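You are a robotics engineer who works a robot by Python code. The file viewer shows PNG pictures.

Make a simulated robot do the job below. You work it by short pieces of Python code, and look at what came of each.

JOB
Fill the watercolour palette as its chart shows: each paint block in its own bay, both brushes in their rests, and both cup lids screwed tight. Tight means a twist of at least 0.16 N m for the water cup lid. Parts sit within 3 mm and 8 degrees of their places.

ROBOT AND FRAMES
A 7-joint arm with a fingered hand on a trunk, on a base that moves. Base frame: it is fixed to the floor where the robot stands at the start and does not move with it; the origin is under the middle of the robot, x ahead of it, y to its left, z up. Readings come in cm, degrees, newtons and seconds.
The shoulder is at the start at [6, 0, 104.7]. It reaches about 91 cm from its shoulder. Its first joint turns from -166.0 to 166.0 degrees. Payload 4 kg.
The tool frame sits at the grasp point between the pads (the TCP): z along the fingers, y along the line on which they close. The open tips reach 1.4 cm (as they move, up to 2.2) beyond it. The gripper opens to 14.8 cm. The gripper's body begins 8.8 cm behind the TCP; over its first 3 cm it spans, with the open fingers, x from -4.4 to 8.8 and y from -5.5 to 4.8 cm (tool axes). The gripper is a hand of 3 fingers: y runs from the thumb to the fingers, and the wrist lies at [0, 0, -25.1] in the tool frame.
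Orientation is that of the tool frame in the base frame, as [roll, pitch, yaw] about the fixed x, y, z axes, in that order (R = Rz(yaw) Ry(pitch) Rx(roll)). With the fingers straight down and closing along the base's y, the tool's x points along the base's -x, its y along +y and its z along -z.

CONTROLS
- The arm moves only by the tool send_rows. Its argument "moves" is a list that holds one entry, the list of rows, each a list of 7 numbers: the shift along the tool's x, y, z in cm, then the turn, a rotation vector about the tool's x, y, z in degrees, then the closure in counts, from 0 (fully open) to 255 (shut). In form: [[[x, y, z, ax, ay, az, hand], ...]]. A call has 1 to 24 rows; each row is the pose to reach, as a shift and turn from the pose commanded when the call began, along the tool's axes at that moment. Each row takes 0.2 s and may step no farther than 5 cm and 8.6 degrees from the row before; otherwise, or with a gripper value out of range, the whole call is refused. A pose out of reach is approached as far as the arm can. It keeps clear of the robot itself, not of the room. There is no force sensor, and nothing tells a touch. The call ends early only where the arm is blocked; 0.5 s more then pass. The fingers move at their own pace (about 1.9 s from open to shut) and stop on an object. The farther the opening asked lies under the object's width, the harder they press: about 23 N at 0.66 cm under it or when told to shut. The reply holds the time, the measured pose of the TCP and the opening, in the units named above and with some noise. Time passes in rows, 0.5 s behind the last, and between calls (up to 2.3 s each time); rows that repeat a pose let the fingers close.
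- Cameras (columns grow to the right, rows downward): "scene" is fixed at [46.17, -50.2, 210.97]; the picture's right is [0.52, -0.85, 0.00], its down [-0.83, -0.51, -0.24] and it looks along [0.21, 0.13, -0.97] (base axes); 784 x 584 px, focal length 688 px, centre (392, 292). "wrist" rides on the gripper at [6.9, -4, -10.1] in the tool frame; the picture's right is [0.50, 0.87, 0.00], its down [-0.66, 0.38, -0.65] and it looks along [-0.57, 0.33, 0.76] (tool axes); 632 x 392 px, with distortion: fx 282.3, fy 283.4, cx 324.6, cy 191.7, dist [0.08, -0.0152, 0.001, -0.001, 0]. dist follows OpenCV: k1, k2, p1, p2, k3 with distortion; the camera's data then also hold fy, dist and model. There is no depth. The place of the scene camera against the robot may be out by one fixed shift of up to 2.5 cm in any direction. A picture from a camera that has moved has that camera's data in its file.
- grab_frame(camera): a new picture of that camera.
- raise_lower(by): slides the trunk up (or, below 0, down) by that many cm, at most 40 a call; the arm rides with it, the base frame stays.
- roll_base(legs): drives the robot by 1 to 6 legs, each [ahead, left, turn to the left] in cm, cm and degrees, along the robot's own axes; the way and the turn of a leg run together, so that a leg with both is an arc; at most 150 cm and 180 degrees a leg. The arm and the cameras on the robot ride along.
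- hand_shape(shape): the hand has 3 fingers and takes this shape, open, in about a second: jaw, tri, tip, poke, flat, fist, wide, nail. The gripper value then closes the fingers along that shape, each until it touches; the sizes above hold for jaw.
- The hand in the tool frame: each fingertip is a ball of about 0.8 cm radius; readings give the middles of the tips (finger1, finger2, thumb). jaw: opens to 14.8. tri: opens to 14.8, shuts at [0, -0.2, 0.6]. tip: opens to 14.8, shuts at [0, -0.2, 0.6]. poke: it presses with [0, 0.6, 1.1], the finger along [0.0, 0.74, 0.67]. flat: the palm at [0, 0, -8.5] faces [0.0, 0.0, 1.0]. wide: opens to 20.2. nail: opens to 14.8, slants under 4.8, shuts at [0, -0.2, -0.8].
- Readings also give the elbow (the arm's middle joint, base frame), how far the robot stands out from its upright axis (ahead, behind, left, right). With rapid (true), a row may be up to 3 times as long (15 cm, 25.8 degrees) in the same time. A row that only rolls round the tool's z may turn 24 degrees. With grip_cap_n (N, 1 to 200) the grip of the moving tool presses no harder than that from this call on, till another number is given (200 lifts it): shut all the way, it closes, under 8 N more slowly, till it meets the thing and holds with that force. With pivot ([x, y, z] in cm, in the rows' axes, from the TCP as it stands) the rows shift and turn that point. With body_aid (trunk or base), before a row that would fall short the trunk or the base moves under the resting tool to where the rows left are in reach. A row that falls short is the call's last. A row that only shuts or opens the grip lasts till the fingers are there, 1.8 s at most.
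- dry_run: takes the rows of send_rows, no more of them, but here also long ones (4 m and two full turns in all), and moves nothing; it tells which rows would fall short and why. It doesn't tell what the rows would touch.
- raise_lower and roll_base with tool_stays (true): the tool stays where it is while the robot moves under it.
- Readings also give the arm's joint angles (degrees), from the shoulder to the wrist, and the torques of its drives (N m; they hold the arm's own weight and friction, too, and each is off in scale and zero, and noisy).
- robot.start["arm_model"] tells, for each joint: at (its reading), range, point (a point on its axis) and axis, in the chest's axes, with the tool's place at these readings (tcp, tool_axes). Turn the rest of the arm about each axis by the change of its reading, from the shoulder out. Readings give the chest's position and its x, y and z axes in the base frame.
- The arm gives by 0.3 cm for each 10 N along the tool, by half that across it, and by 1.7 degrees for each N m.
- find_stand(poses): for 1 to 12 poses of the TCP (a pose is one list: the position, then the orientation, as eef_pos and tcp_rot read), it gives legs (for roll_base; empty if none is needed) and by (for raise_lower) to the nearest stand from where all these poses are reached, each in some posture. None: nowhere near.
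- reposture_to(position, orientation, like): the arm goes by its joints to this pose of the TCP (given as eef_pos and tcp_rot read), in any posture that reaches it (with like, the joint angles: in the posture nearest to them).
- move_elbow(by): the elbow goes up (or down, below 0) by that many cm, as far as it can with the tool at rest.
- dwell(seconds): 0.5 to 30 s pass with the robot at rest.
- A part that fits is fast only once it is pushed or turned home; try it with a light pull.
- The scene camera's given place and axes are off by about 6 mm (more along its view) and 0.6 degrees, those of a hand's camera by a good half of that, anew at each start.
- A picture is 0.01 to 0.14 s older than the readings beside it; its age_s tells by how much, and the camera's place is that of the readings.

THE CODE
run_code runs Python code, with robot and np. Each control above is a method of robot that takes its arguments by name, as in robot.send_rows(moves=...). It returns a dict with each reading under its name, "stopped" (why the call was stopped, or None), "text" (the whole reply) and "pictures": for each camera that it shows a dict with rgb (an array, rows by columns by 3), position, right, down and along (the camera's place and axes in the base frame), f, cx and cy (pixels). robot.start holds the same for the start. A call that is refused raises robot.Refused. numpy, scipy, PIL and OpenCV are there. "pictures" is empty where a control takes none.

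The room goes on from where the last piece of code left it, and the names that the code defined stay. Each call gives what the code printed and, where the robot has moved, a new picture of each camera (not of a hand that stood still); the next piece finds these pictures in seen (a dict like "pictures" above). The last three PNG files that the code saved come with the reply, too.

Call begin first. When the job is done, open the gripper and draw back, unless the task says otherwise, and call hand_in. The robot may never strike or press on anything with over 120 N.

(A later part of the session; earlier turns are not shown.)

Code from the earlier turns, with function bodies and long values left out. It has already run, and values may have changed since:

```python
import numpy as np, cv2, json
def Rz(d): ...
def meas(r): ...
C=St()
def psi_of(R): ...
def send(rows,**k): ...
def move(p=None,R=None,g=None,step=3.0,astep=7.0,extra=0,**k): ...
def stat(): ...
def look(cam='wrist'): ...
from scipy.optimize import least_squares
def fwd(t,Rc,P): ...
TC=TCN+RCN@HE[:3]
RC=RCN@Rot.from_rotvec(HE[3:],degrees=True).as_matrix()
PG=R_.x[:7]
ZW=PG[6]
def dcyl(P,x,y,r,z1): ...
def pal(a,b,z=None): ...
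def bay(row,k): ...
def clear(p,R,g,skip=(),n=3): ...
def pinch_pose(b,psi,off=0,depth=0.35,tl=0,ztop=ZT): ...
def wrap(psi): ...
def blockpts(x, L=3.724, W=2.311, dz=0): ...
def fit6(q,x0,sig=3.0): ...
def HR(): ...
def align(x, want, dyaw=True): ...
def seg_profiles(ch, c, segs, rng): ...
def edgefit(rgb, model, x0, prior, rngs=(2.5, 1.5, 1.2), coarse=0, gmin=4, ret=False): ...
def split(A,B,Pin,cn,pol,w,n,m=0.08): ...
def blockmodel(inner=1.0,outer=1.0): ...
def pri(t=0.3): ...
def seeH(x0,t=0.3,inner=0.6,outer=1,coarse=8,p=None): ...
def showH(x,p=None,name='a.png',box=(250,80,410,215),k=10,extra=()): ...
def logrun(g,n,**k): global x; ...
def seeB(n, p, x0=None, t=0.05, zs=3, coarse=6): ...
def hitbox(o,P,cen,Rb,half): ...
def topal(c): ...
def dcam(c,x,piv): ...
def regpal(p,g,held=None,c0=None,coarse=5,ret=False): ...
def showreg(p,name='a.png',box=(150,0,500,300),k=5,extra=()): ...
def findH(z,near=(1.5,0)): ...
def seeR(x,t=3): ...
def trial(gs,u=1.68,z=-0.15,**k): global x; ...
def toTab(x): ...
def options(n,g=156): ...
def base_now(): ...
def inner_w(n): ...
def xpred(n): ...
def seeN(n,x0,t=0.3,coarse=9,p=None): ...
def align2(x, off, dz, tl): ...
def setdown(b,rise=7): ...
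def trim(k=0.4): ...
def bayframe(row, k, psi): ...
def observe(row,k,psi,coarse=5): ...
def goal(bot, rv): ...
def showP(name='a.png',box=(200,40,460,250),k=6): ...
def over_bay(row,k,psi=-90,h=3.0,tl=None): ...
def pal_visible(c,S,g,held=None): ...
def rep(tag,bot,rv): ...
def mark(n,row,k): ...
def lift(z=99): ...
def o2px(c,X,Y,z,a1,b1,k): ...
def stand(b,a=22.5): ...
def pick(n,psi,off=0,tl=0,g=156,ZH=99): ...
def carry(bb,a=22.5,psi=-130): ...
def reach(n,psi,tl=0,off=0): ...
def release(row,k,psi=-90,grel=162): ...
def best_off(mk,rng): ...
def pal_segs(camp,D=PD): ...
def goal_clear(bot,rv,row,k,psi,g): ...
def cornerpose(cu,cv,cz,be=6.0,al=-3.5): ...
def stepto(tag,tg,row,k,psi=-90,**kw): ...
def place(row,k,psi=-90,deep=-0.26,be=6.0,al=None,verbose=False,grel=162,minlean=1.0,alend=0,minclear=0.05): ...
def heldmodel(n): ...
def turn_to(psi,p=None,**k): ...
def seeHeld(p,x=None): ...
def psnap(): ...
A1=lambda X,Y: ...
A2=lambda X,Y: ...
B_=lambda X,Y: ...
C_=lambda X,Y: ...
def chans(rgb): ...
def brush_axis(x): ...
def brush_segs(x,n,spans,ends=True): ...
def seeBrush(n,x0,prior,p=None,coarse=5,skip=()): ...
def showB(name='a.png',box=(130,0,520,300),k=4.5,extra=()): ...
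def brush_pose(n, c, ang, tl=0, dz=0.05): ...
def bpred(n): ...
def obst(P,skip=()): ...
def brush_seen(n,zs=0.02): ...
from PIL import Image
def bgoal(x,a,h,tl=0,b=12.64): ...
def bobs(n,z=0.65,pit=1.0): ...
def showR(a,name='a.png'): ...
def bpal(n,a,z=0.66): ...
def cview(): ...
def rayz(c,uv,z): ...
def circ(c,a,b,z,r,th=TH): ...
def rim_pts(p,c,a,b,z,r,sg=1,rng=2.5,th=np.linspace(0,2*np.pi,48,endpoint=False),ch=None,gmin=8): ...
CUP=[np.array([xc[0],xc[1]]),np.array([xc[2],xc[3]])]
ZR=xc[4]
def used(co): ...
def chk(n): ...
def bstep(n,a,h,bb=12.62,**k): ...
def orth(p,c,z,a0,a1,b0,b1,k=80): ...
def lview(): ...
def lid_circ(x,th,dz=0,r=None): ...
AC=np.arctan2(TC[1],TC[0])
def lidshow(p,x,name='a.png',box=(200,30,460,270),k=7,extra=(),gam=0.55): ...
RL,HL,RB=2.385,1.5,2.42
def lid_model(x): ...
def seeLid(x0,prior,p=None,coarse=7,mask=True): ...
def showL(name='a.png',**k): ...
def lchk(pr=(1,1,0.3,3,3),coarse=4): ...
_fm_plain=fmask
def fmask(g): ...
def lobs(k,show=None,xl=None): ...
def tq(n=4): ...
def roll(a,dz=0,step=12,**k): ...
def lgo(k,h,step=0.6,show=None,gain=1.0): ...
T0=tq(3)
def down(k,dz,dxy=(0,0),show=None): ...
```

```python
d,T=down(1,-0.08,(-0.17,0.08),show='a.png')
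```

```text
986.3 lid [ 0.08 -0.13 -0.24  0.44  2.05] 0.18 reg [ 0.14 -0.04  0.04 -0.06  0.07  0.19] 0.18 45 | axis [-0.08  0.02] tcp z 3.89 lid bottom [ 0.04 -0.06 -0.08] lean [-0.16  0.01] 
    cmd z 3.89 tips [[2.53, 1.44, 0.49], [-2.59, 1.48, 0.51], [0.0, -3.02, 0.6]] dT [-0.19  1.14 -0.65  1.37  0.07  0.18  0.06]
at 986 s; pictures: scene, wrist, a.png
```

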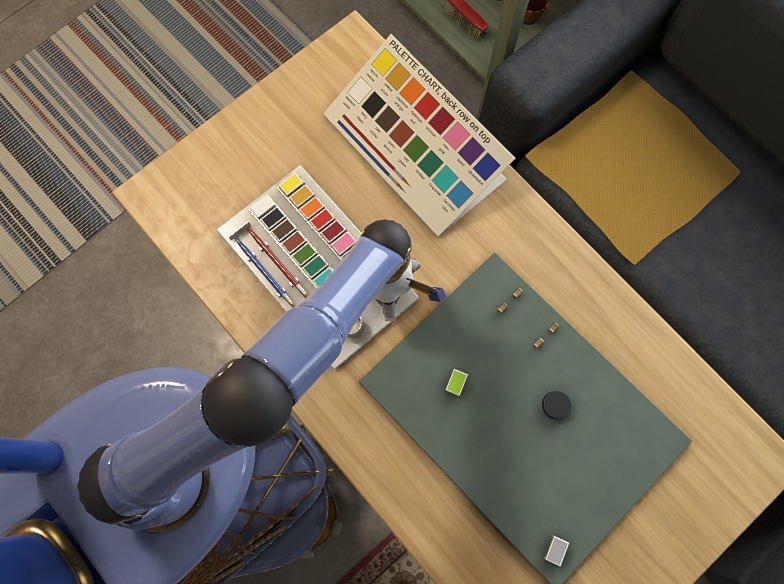

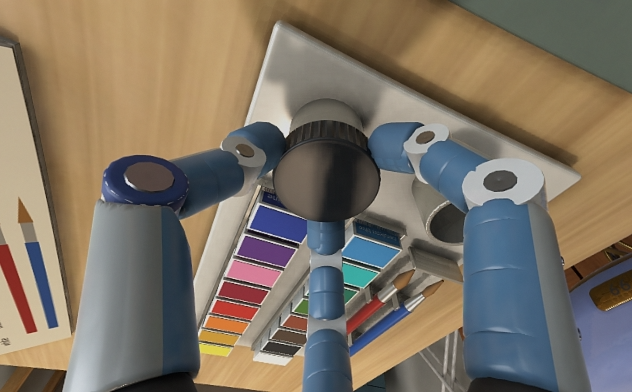

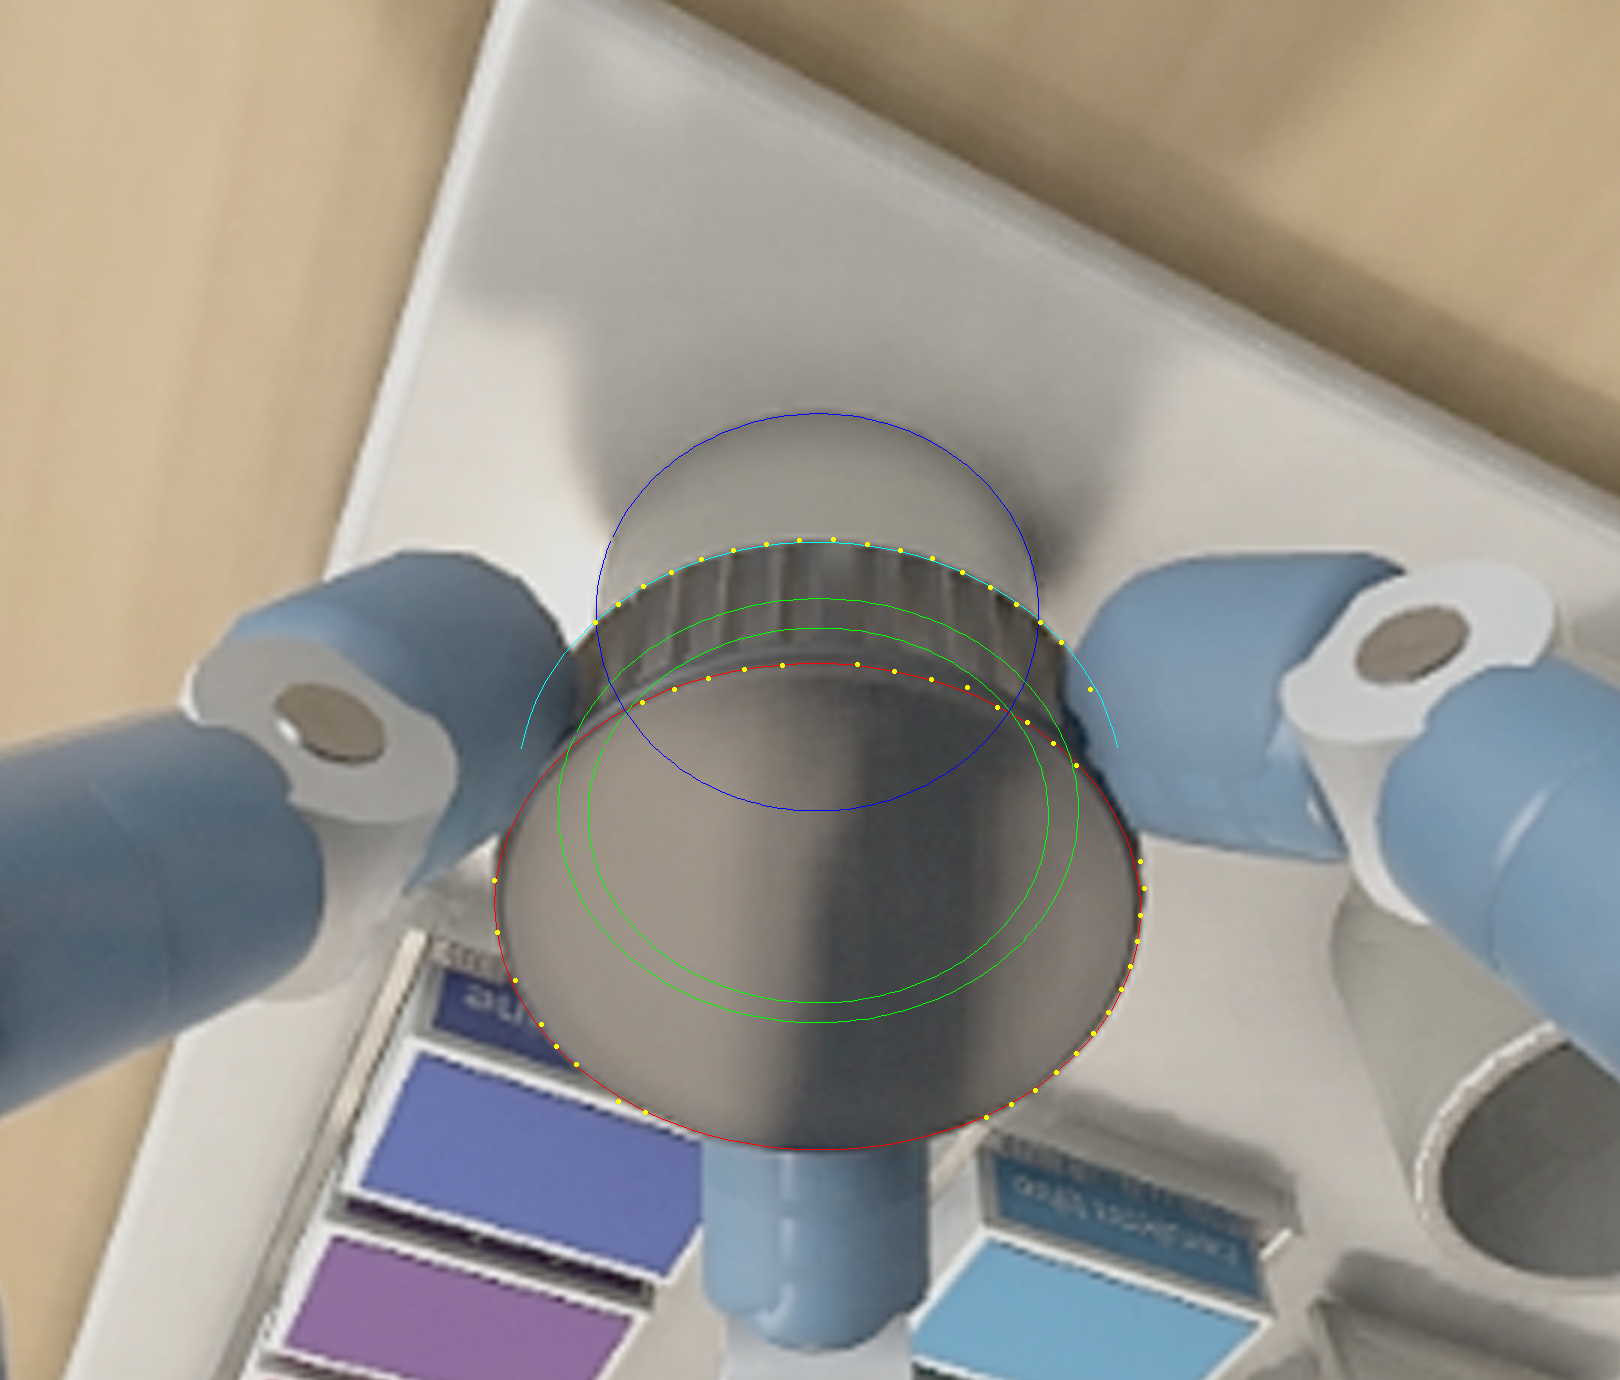

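```python
for i in range(4):
    d,T=down(1,0.2,show='a.png')
    if T[1]>2.2: break
```

```text
987.3 lid [ 0.11 -0.13 -0.23  1.14  1.87] 0.18 reg [ 0.01  0.04  0.02 -0.07  0.07  0.33] 0.19 46 | axis [-0.06  0.02] tcp z 3.74 lid bottom [ 0.07 -0.1  -0.22] lean [0.06 0.02] 
    cmd z 3.69 tips [[2.45, 1.37, 0.62], [-2.51, 1.4, 0.48], [0.0, -3.02, 0.6]] dT [-1.04  0.68  0.58  1.49  0.33  0.23  0.04]
988.7 lid [ 0.13 -0.14 -0.25  0.95  2.09] 0.2 reg [ 0.01  0.05  0.02 -0.07  0.07  0.34] 0.19 46 | axis [-0.06  0.05] tcp z 3.72 lid bottom [ 0.07 -0.09 -0.23] lean [ 0.11 -0.01] 
    cmd z 3.49 tips [[2.58, 1.41, 0.47], [-2.51, 1.4, 0.48], [0.0, -3.02, 0.6]] dT [-1.14  1.12  0.76  1.82  0.41  0.23 -0.03]
990.0 lid [ 0.11 -0.12 -0.29 -1.44  1.12] 0.17 reg [ 0.15  0.09 -0.05 -0.1   0.09  0.3 ] 0.19 47 | axis [-0.02  0.05] tcp z 3.63 lid bottom [ 0.1  -0.07 -0.27] lean [ 0.17 -0.06] 
    cmd z 3.29 tips [[2.43, 1.37, 0.54], [-2.51, 1.4, 0.48], [0.03, -3.07, 0.51]] dT [-1.7   2.73  0.84  2.36  0.54 -0.05 -0.02]
at 990 s; pictures: scene, wrist, a.png
```

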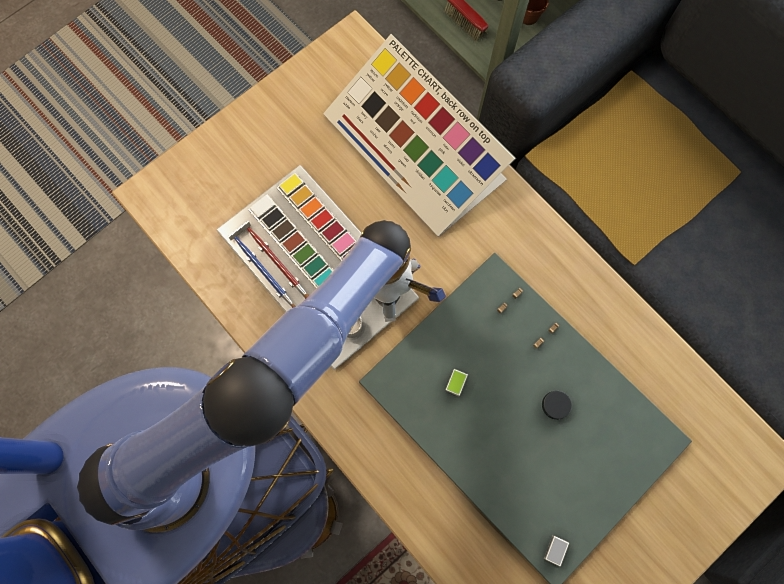

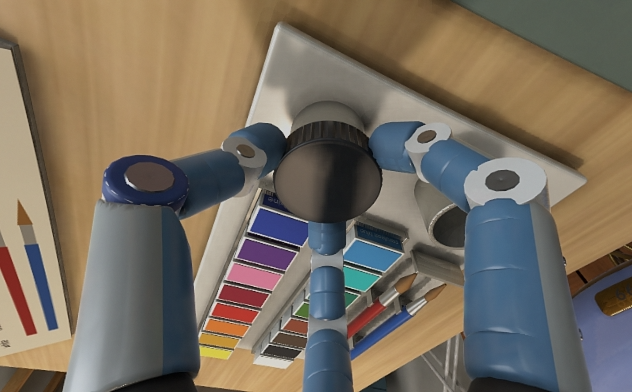

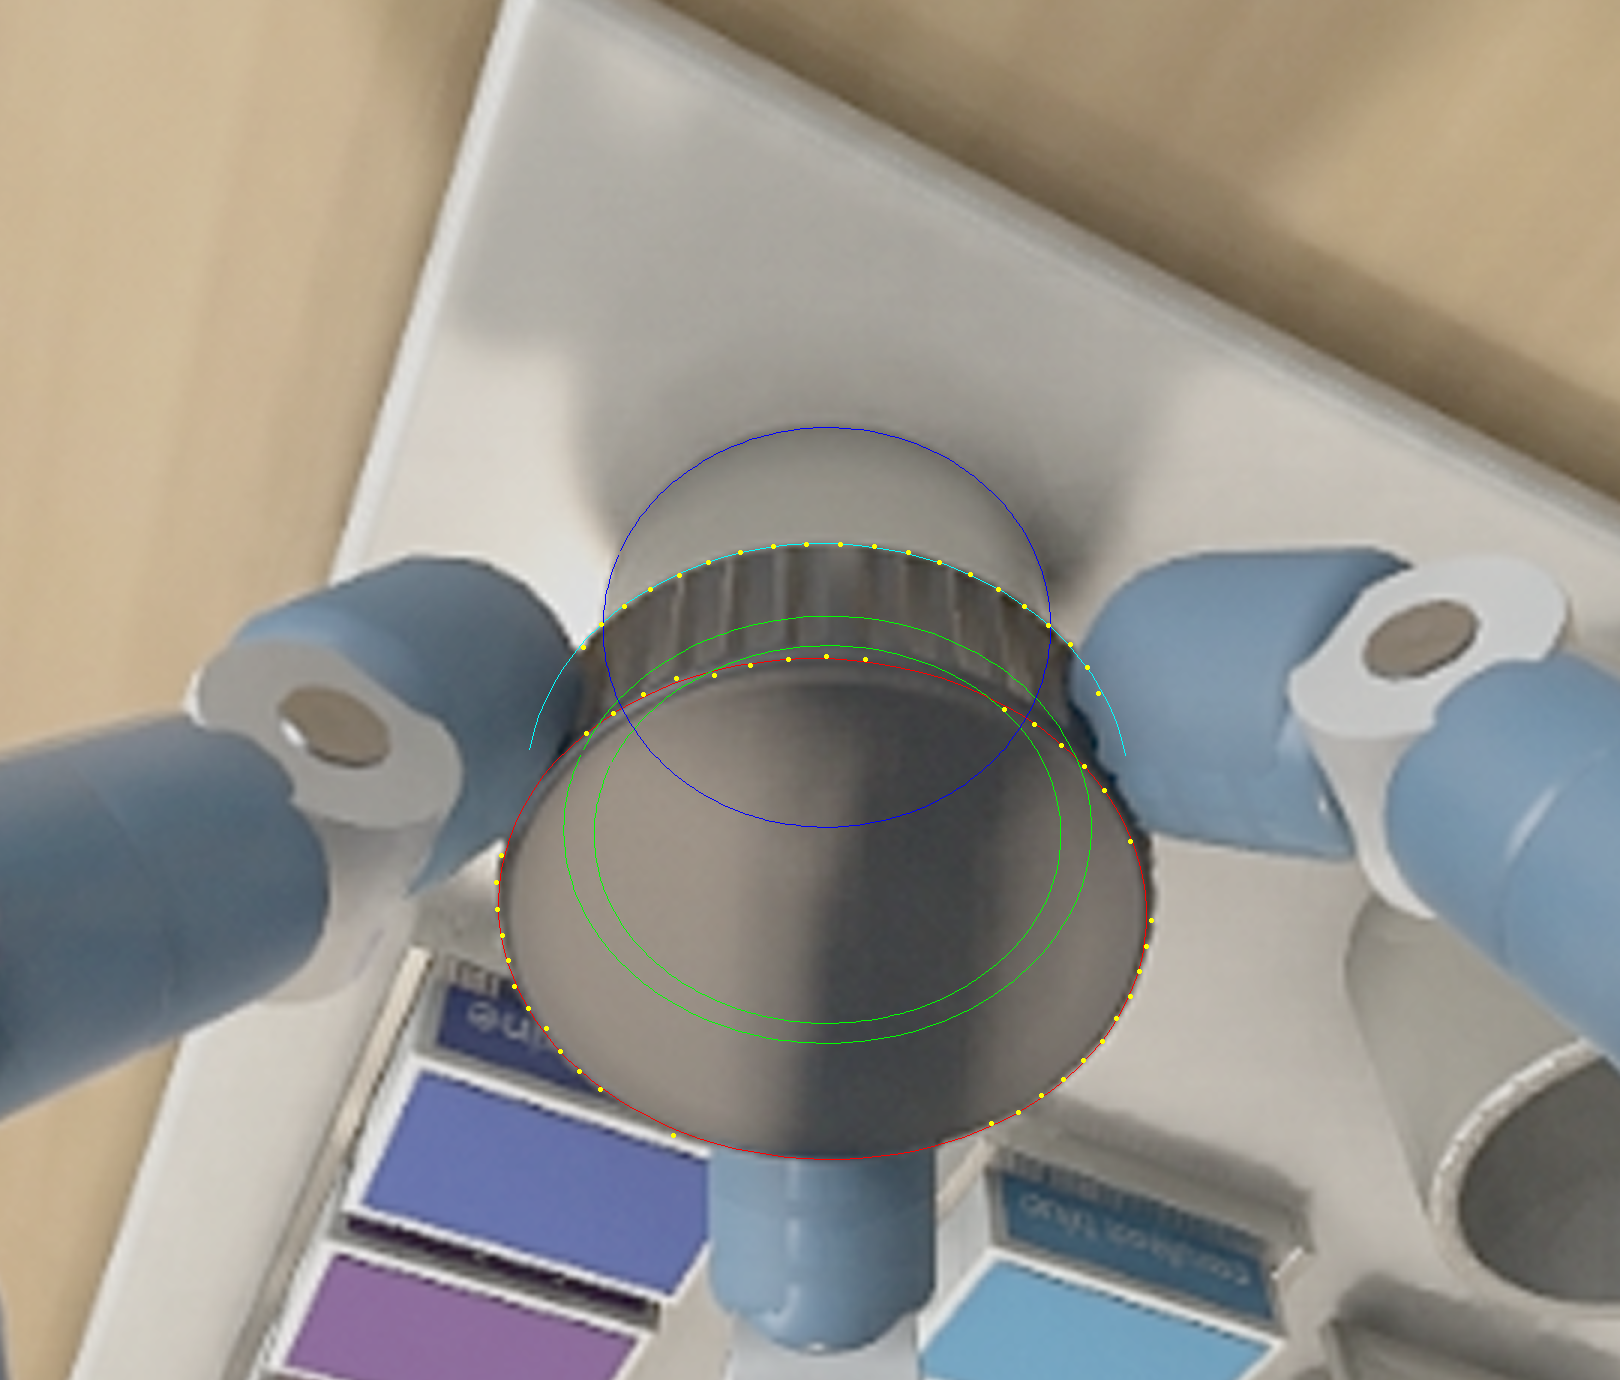

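```python
def strip(p,x):
    th=AC+np.radians(np.arange(-48,48,0.1)); rows=[]
    for dz in np.linspace(1.4,0.2,40):
        rows.append(fwd(TC,RC,lid_circ(x,th,dz,RB)))
    uv=np.array(rows).astype(np.float32); return cv2.remap(p['rgb'],uv[...,0],uv[...,1],cv2.INTER_CUBIC)
ST=[]; LOG=[]
def tstep(k,a,dz=0,n=2,**kw):
    roll(a,dz,**kw); C.turn+=a; T=tq(n); pm,Rm=meas(C.r)
    p=look(); o=seeLid(C.ls[0],(1,1,0.3,3,3),p=p,coarse=4); x=o[0]; ST.append(strip(p,x)); s=''
    C.lidmask='on'
    try:
        c,cor,err,nf,ns=regpal(p,C.g); Rt=c[1]@RC.T; pt=c[0]-Rt@TC; q=pt+Rt@(x[:3]+[0,0,HL])-np.r_[CUP[k],ZR]; s='reg %s %d bottom %s'%(cor.round(2),nf,q.round(2)); C.bo=(p,c)
    except Exception as e: s='no reg'
    finally: C.lidmask=True
    print('turn',C.turn,'j7',C.r['joint angles'][6],'tq7',T[:,6],'T',T.mean(0)[:6].round(1),'z cmd/meas',round(C.p[2]-ZW,2),round(pm[2]-ZW,2),'lid',x.round(2),s)
    LOG.append((C.turn,T,pm,x)); return T[:,6].mean()
def showS(name='b.png',last=30):
    S_=[np.clip((s_.astype(float).mean(2)-s_.mean())*7+128,0,255).astype(np.uint8) for s_ in ST[-last:]]
    Image.fromarray(np.vstack([np.vstack([s_,np.zeros((4,s_.shape[1]),np.uint8)]) for s_ in S_])).save(name)
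C.turn=0; ST.append(strip(C.img,C.ls[0]))
for i in range(5):
    t7=tstep(1,20)
    if abs(t7)>0.2: break
showL('a.png'); showS(); print(C.r['fingertips'])
```

```text
turn 20 j7 -137.1 tq7 [0. 0.] T [-0.7 -8.5  3.5 -3.6  0.2 -0.2] z cmd/meas 3.29 3.57 lid [ 0.12 -0.12 -0.34 -0.82  1.75] reg [ 0.03  0.04 -0.01  0.09  0.25 -0.03] 58 bottom [-0.   -0.12 -0.32]
turn 40 j7 -120.0 tq7 [-0.03  0.  ] T [-0.1 -8.9  3.4 -4.   0.2  0. ] z cmd/meas 3.29 3.57 lid [ 0.11 -0.12 -0.33 -0.26  1.68] reg [ 0.13  0.02  0.05 -0.03 -0.07  0.01] 38 bottom [-0.05 -0.06 -0.3 ]
turn 60 j7 -102.9 tq7 [0.03 0.  ] T [ 0.1 -8.4  2.2 -3.6  0.1 -0. ] z cmd/meas 3.29 3.65 lid [ 0.08 -0.14 -0.34 -2.11  1.34] reg [ 0.01 -0.25  0.11 -0.09 -0.01 -0.05] 37 bottom [-0.14 -0.2  -0.2 ]
turn 80 j7 -85.7 tq7 [ 0.06 -0.02] T [-0.3 -8.8  2.2 -3.9  0.2  0.1] z cmd/meas 3.29 3.66 lid [ 0.08 -0.07 -0.3   0.58  1.23] reg [-0.06 -0.09  0.23 -0.12 -0.14 -0.24] 41 bottom [-0.2  -0.12 -0.23]
turn 100 j7 -68.2 tq7 [0.05 0.  ] T [-0.2 -8.9  1.9 -3.2  0.1  0.4] z cmd/meas 3.29 3.64 lid [ 0.06 -0.06 -0.34  1.31  1.3 ] reg [-0.01  0.11  0.08 -0.12 -0.15  0.01] 32 bottom [-0.16 -0.01 -0.25]
[[2.49, 1.4, 0.42], [-2.64, 1.39, 0.53], [0.07, -3.03, 0.49]]
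at 997 s; pictures: scene, wrist, a.png, b.png
```

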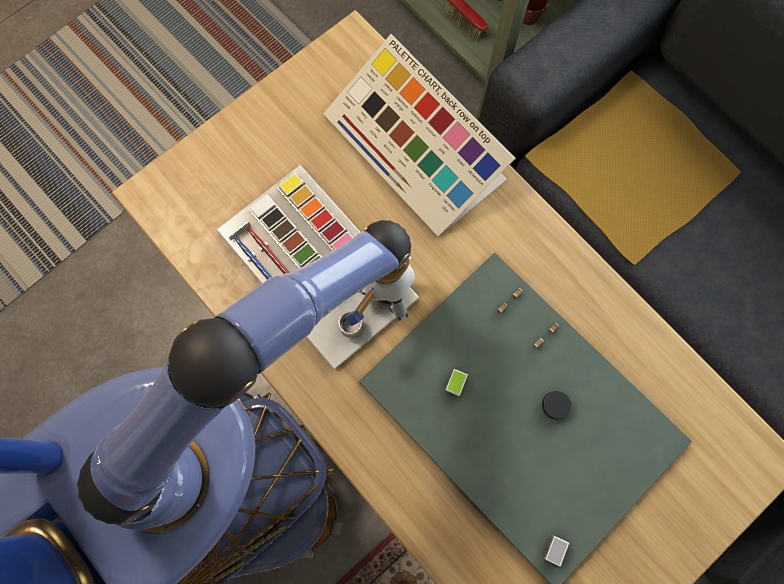

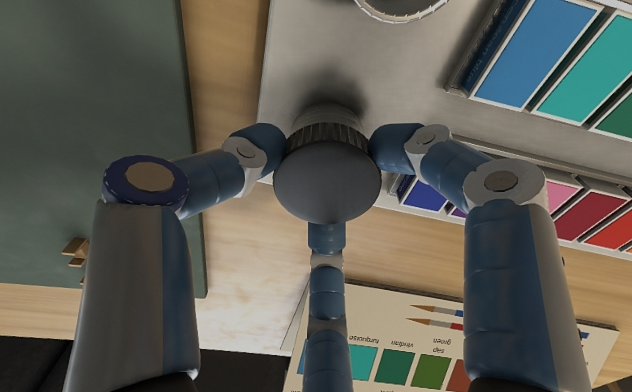

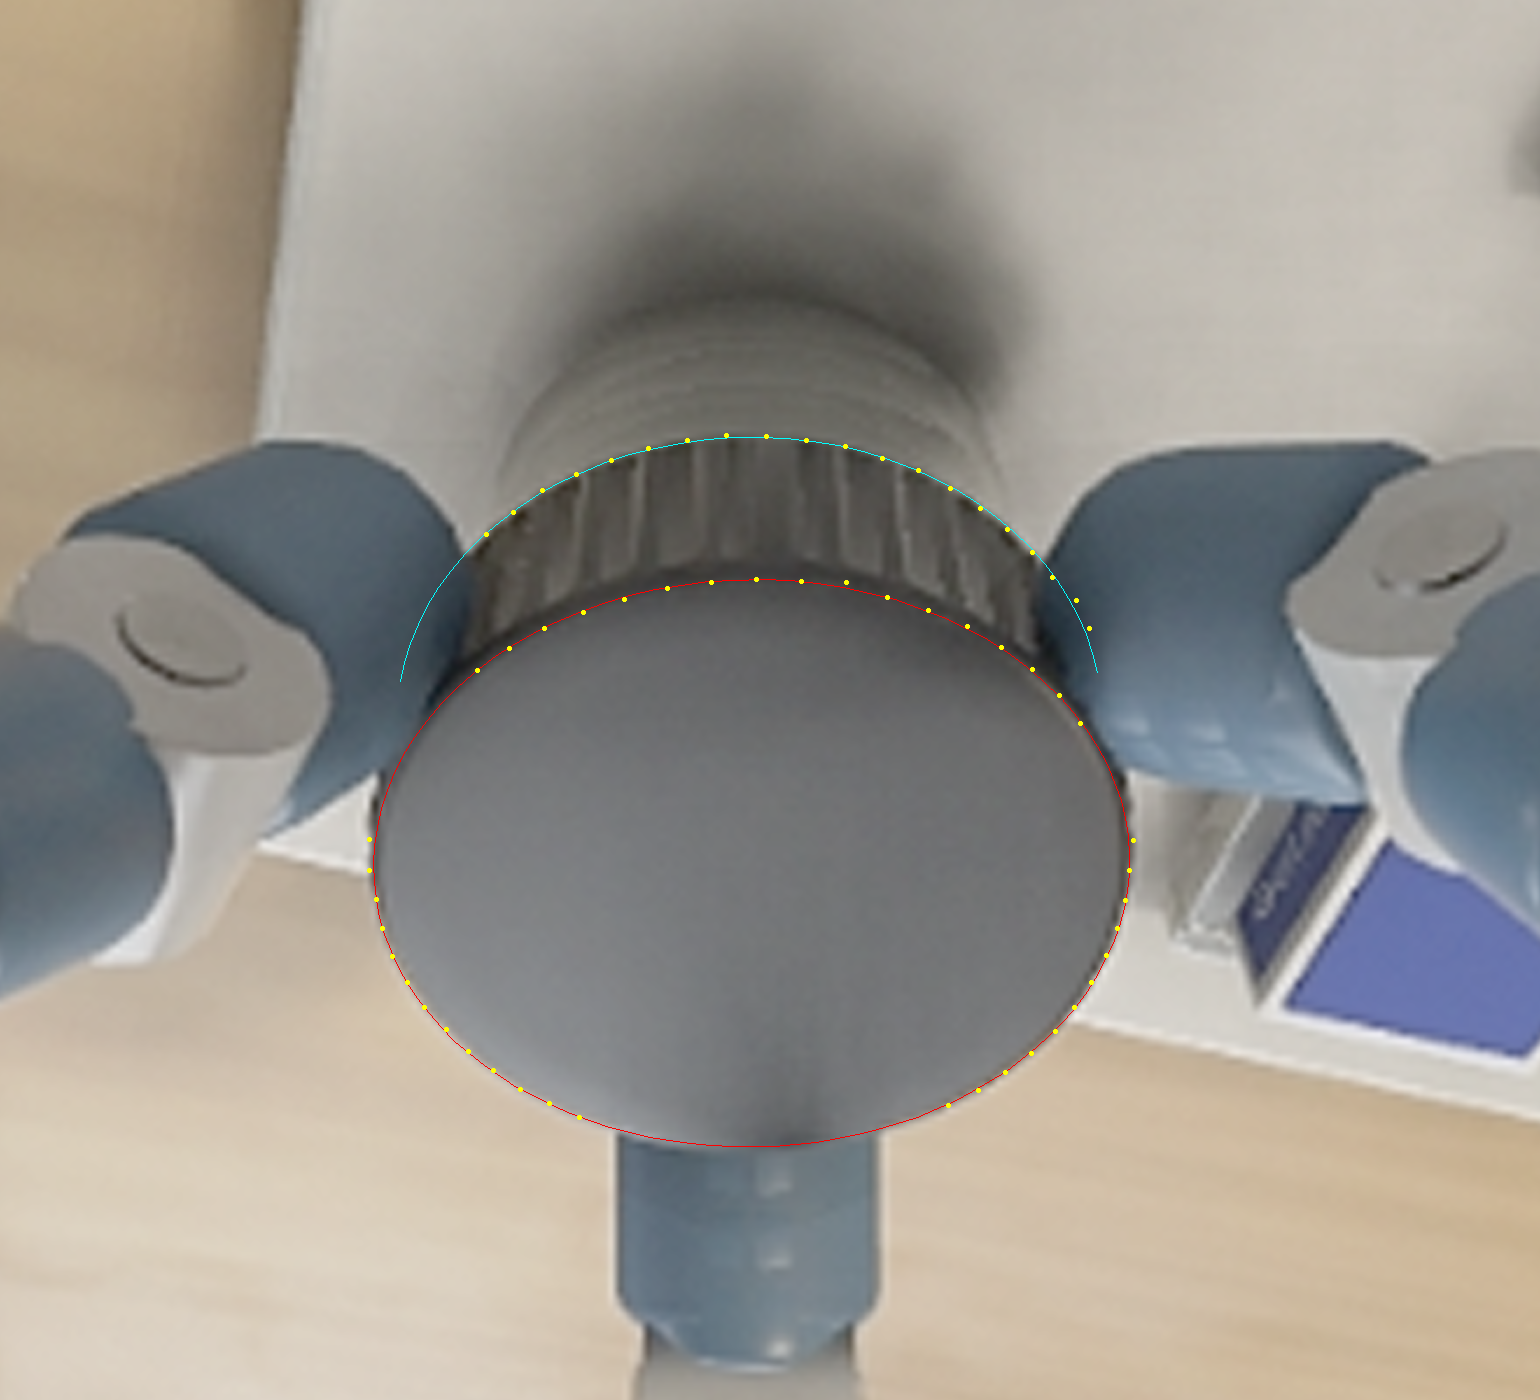

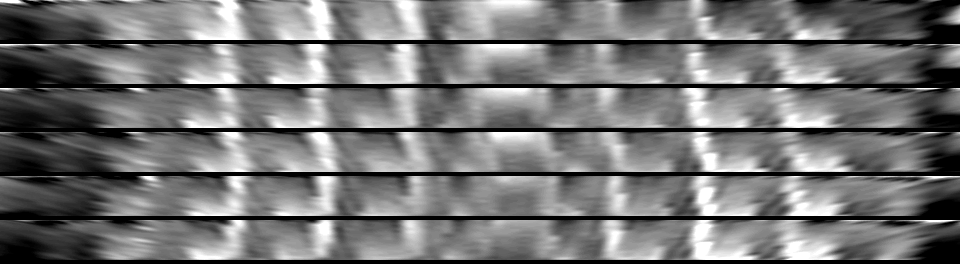

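```python
for i in range(7):
    t7=tstep(1,20)
    if abs(t7)>0.15: break
showL('a.png'); showS(); print(C.r['fingertips'])
```

```text
turn 120 j7 -50.5 tq7 [0.06 0.02] T [-0.3 -9.1  1.3 -3.5  0.2  0.4] z cmd/meas 3.29 3.61 lid [ 0.06 -0.04 -0.31  0.88  0.73] reg [-0.04 -0.07  0.11  0.02  0.14  0.06] 19 bottom [-0.16  0.02 -0.36]
turn 140 j7 -33.8 tq7 [0.04 0.03] T [-0.2 -9.3  1.2 -3.2  0.2  0.5] z cmd/meas 3.29 3.61 lid [ 0.03 -0.03 -0.27 -0.11  0.44] reg [-0.05 -0.02 -0.05 -0.02  0.02 -0.23] 20 bottom [-0.16  0.08 -0.47]
turn 160 j7 -16.2 tq7 [0.06 0.02] T [-1.1 -9.6  1.5 -3.4  0.4  0.6] z cmd/meas 3.29 3.6 lid [ 0.02 -0.01 -0.25  0.05  0.41] reg [ 0.08  0.01  0.05  0.03 -0.   -0.  ] 15 bottom [-0.12  0.09 -0.44]
turn 180 j7 0.8 tq7 [0.05 0.  ] T [-0.2 -8.8 -0.  -2.6  0.1  0.7] z cmd/meas 3.29 3.4 lid [ 0.04  0.01 -0.26 -1.09 -0.32] reg [-0.14  0.06  0.26  0.01 -0.14 -0.11] 10 bottom [-0.24  0.16 -0.19]
turn 200 j7 18.1 tq7 [0. 0.] T [-0.2 -9.5 -0.  -2.8  0.1  0.9] z cmd/meas 3.29 3.4 lid [ 0.12  0.09 -0.26  0.69 -0.67] reg [ 0.2   0.07  0.06  0.03 -0.05  0.02] 14 bottom [-0.02  0.12 -0.5 ]
turn 220 j7 35.3 tq7 [0.03 0.04] T [-0.2 -9.4 -0.8 -3.2  0.   0.8] z cmd/meas 3.29 3.41 lid [ 0.11  0.05 -0.25 -0.12  1.43] reg [ 0.02 -0.01  0.1   0.05  0.01  0.1 ] 20 bottom [-0.05  0.13 -0.5 ]
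turn 240 j7 52.3 tq7 [0.03 0.03] T [-0.4 -9.7 -1.2 -2.9  0.   0.8] z cmd/meas 3.29 3.36 lid [ 0.16  0.04 -0.3   0.25  1.08] reg [ 0.11  0.04  0.13 -0.   -0.02  0.07] 26 bottom [ 0.03  0.14 -0.44]
[[2.56, 1.61, 0.54], [-2.47, 1.48, 0.55], [-0.03, -2.82, 0.54]]
at 1006 s; pictures: scene, wrist, a.png, b.png
```

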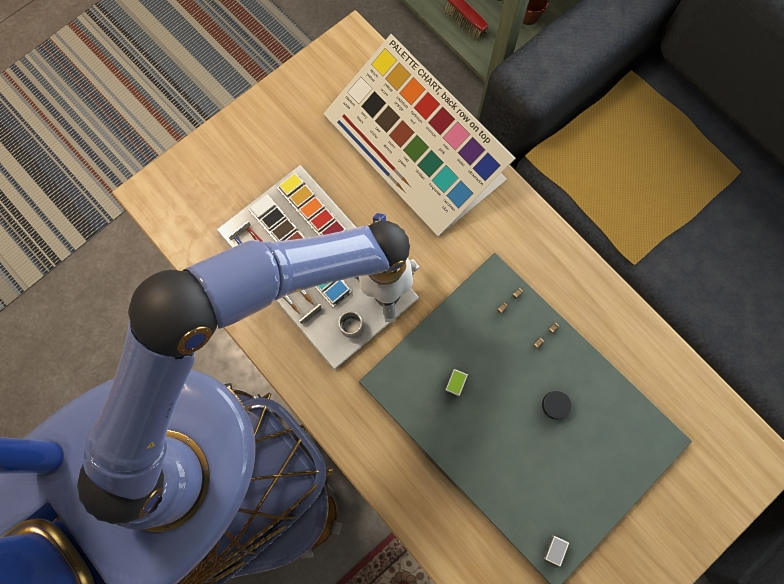

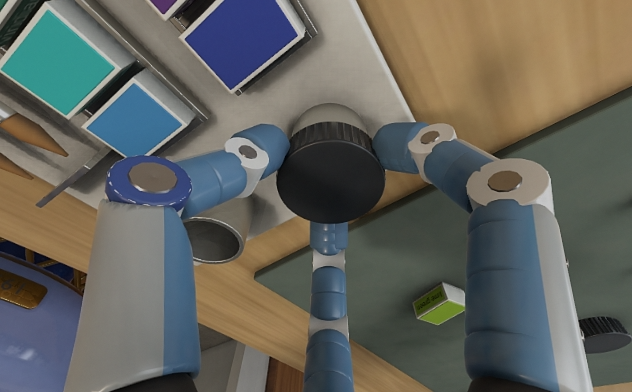

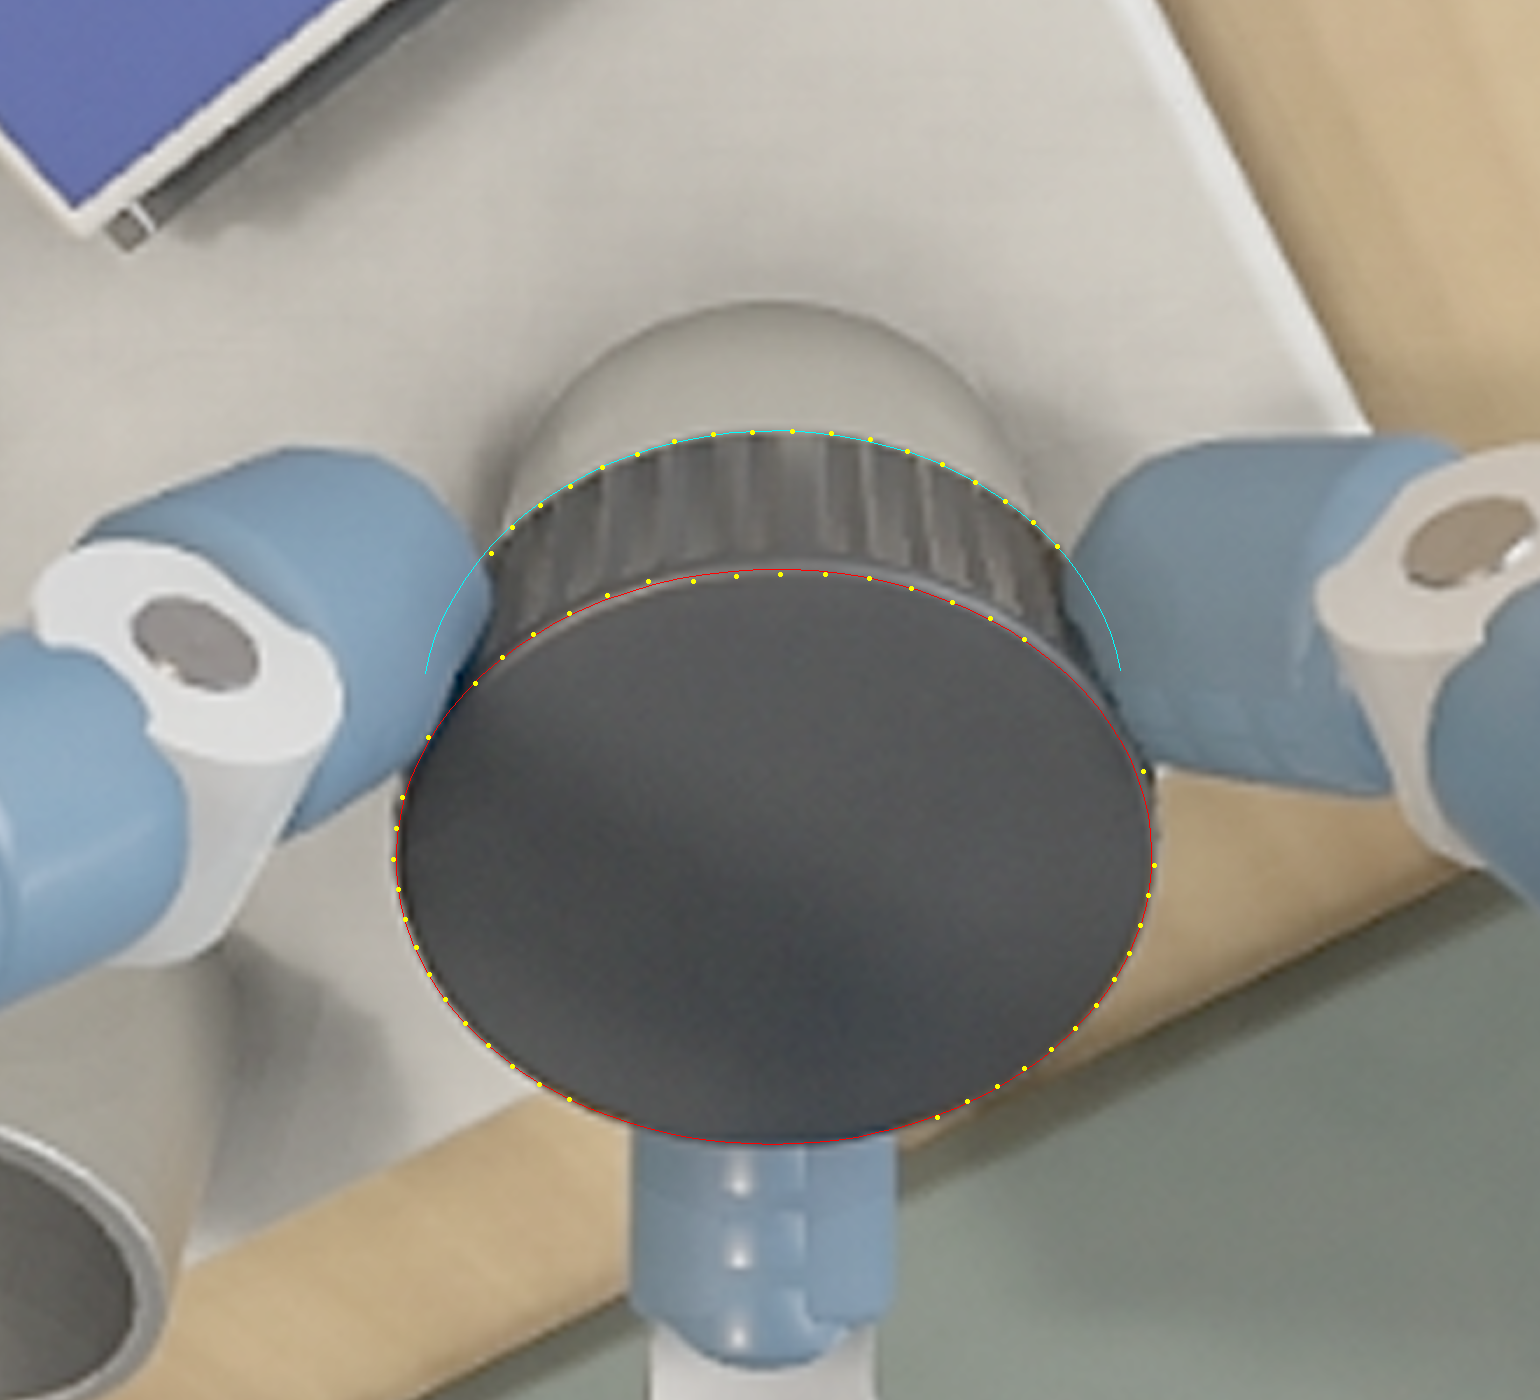

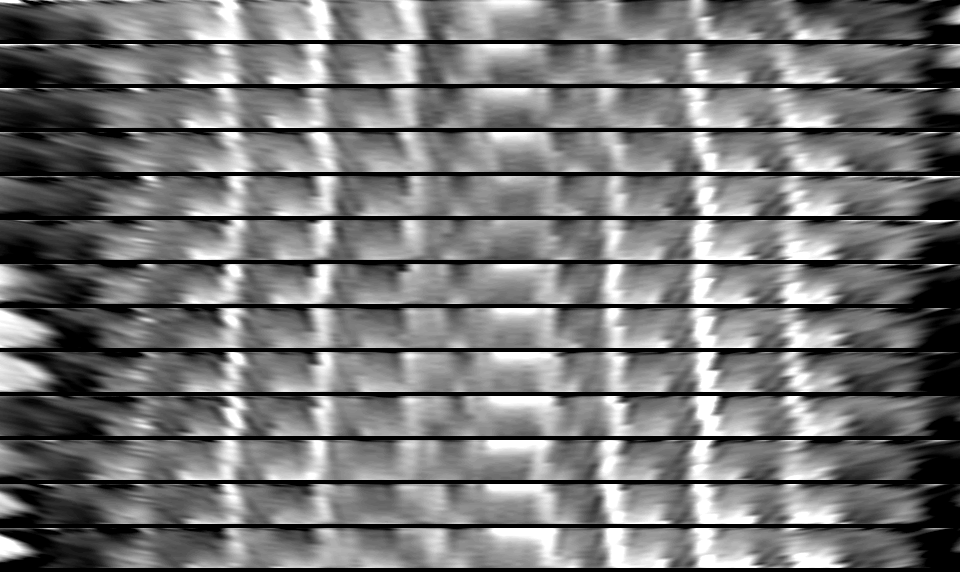

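```python
move(C.p+[0.1,0,-0.05],step=0.2)
for i in range(9):
    t7=tstep(1,12,0.013)
    if abs(t7)>0.13: break
showL('a.png'); showS(); print(C.r['fingertips'])
```

```text
turn 252 j7 62.6 tq7 [-0.01  0.02] T [-0.3 -9.6 -1.8 -4.1  0.1  0.1] z cmd/meas 3.23 3.29 lid [ 0.12  0.02 -0.33  0.77  0.87] reg [ 0.13 -0.01  0.05 -0.01  0.04 -0.04] 36 bottom [ 0.05  0.11 -0.45]
turn 264 j7 71.9 tq7 [0.   0.02] T [-0.7 -9.6 -1.7 -4.1  0.2  0.4] z cmd/meas 3.21 3.28 lid [ 0.13  0.01 -0.33  0.71  0.75] reg [ 0.18  0.04 -0.01 -0.22  0.02 -0.04] 34 bottom [ 0.07  0.09 -0.41]
turn 276 j7 82.4 tq7 [0.02 0.02] T [ -0.9 -10.4  -2.2  -5.5   0.4  -0. ] z cmd/meas 3.2 3.49 lid [ 0.11  0.01 -0.31  0.85  0.52] reg [ 0.16  0.01  0.02 -0.16 -0.05 -0.02] 37 bottom [ 0.09  0.06 -0.46]
turn 288 j7 92.6 tq7 [0.08 0.03] T [ -0.5 -10.4  -2.7  -5.2   0.3   0.1] z cmd/meas 3.19 3.48 lid [ 0.11 -0.01 -0.3   0.41  0.49] reg [ 0.05 -0.03  0.02 -0.07  0.   -0.06] 44 bottom [ 0.11  0.01 -0.46]
turn 300 j7 102.8 tq7 [-0.04  0.04] T [ -0.4 -10.   -3.   -4.5   0.2   0. ] z cmd/meas 3.17 3.44 lid [ 0.12 -0.   -0.33  0.49  0.48] reg [ 0.1   0.02  0.05 -0.02 -0.04 -0.2 ] 41 bottom [ 0.11 -0.05 -0.46]
turn 312 j7 113.5 tq7 [0.03 0.05] T [-0.4 -9.8 -3.6 -4.7  0.2 -0. ] z cmd/meas 3.16 3.32 lid [ 0.11  0.   -0.33  0.7   0.29] reg [ 0.21  0.15  0.   -0.07  0.02 -0.  ] 40 bottom [ 0.12 -0.07 -0.48]
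turn 324 j7 123.9 tq7 [-0.02  0.  ] T [ -0.1 -10.3  -4.6  -4.8   0.1   0. ] z cmd/meas 3.15 3.32 lid [ 0.13  0.   -0.27  0.57 -2.26] reg [ 0.11 -0.03 -0.02 -0.04  0.01  0.02] 31 bottom [ 0.04 -0.1  -0.59]
turn 336 j7 134.3 tq7 [0.06 0.01] T [-0.2 -9.9 -3.6 -4.3  0.2  0.2] z cmd/meas 3.13 3.28 lid [ 0.13  0.02 -0.31  1.6  -1.75] reg [ 0.11  0.02 -0.1  -0.1   0.01  0.09] 36 bottom [ 0.01 -0.07 -0.6 ]
turn 348 j7 144.8 tq7 [ 0.05 -0.02] T [-1.3 -9.5 -3.  -3.6  0.2  0.5] z cmd/meas 3.12 3.35 lid [ 0.18 -0.05 -0.32  1.86 -2.25] reg [ 0.22 -0.08  0.06 -0.1  -0.08  0.12] 46 bottom [ 0.04 -0.16 -0.52]
[[2.59, 1.38, 0.42], [-2.48, 1.38, 0.5], [0.1, -3.0, 0.58]]
at 1017 s; pictures: scene, wrist, a.png, b.png
```

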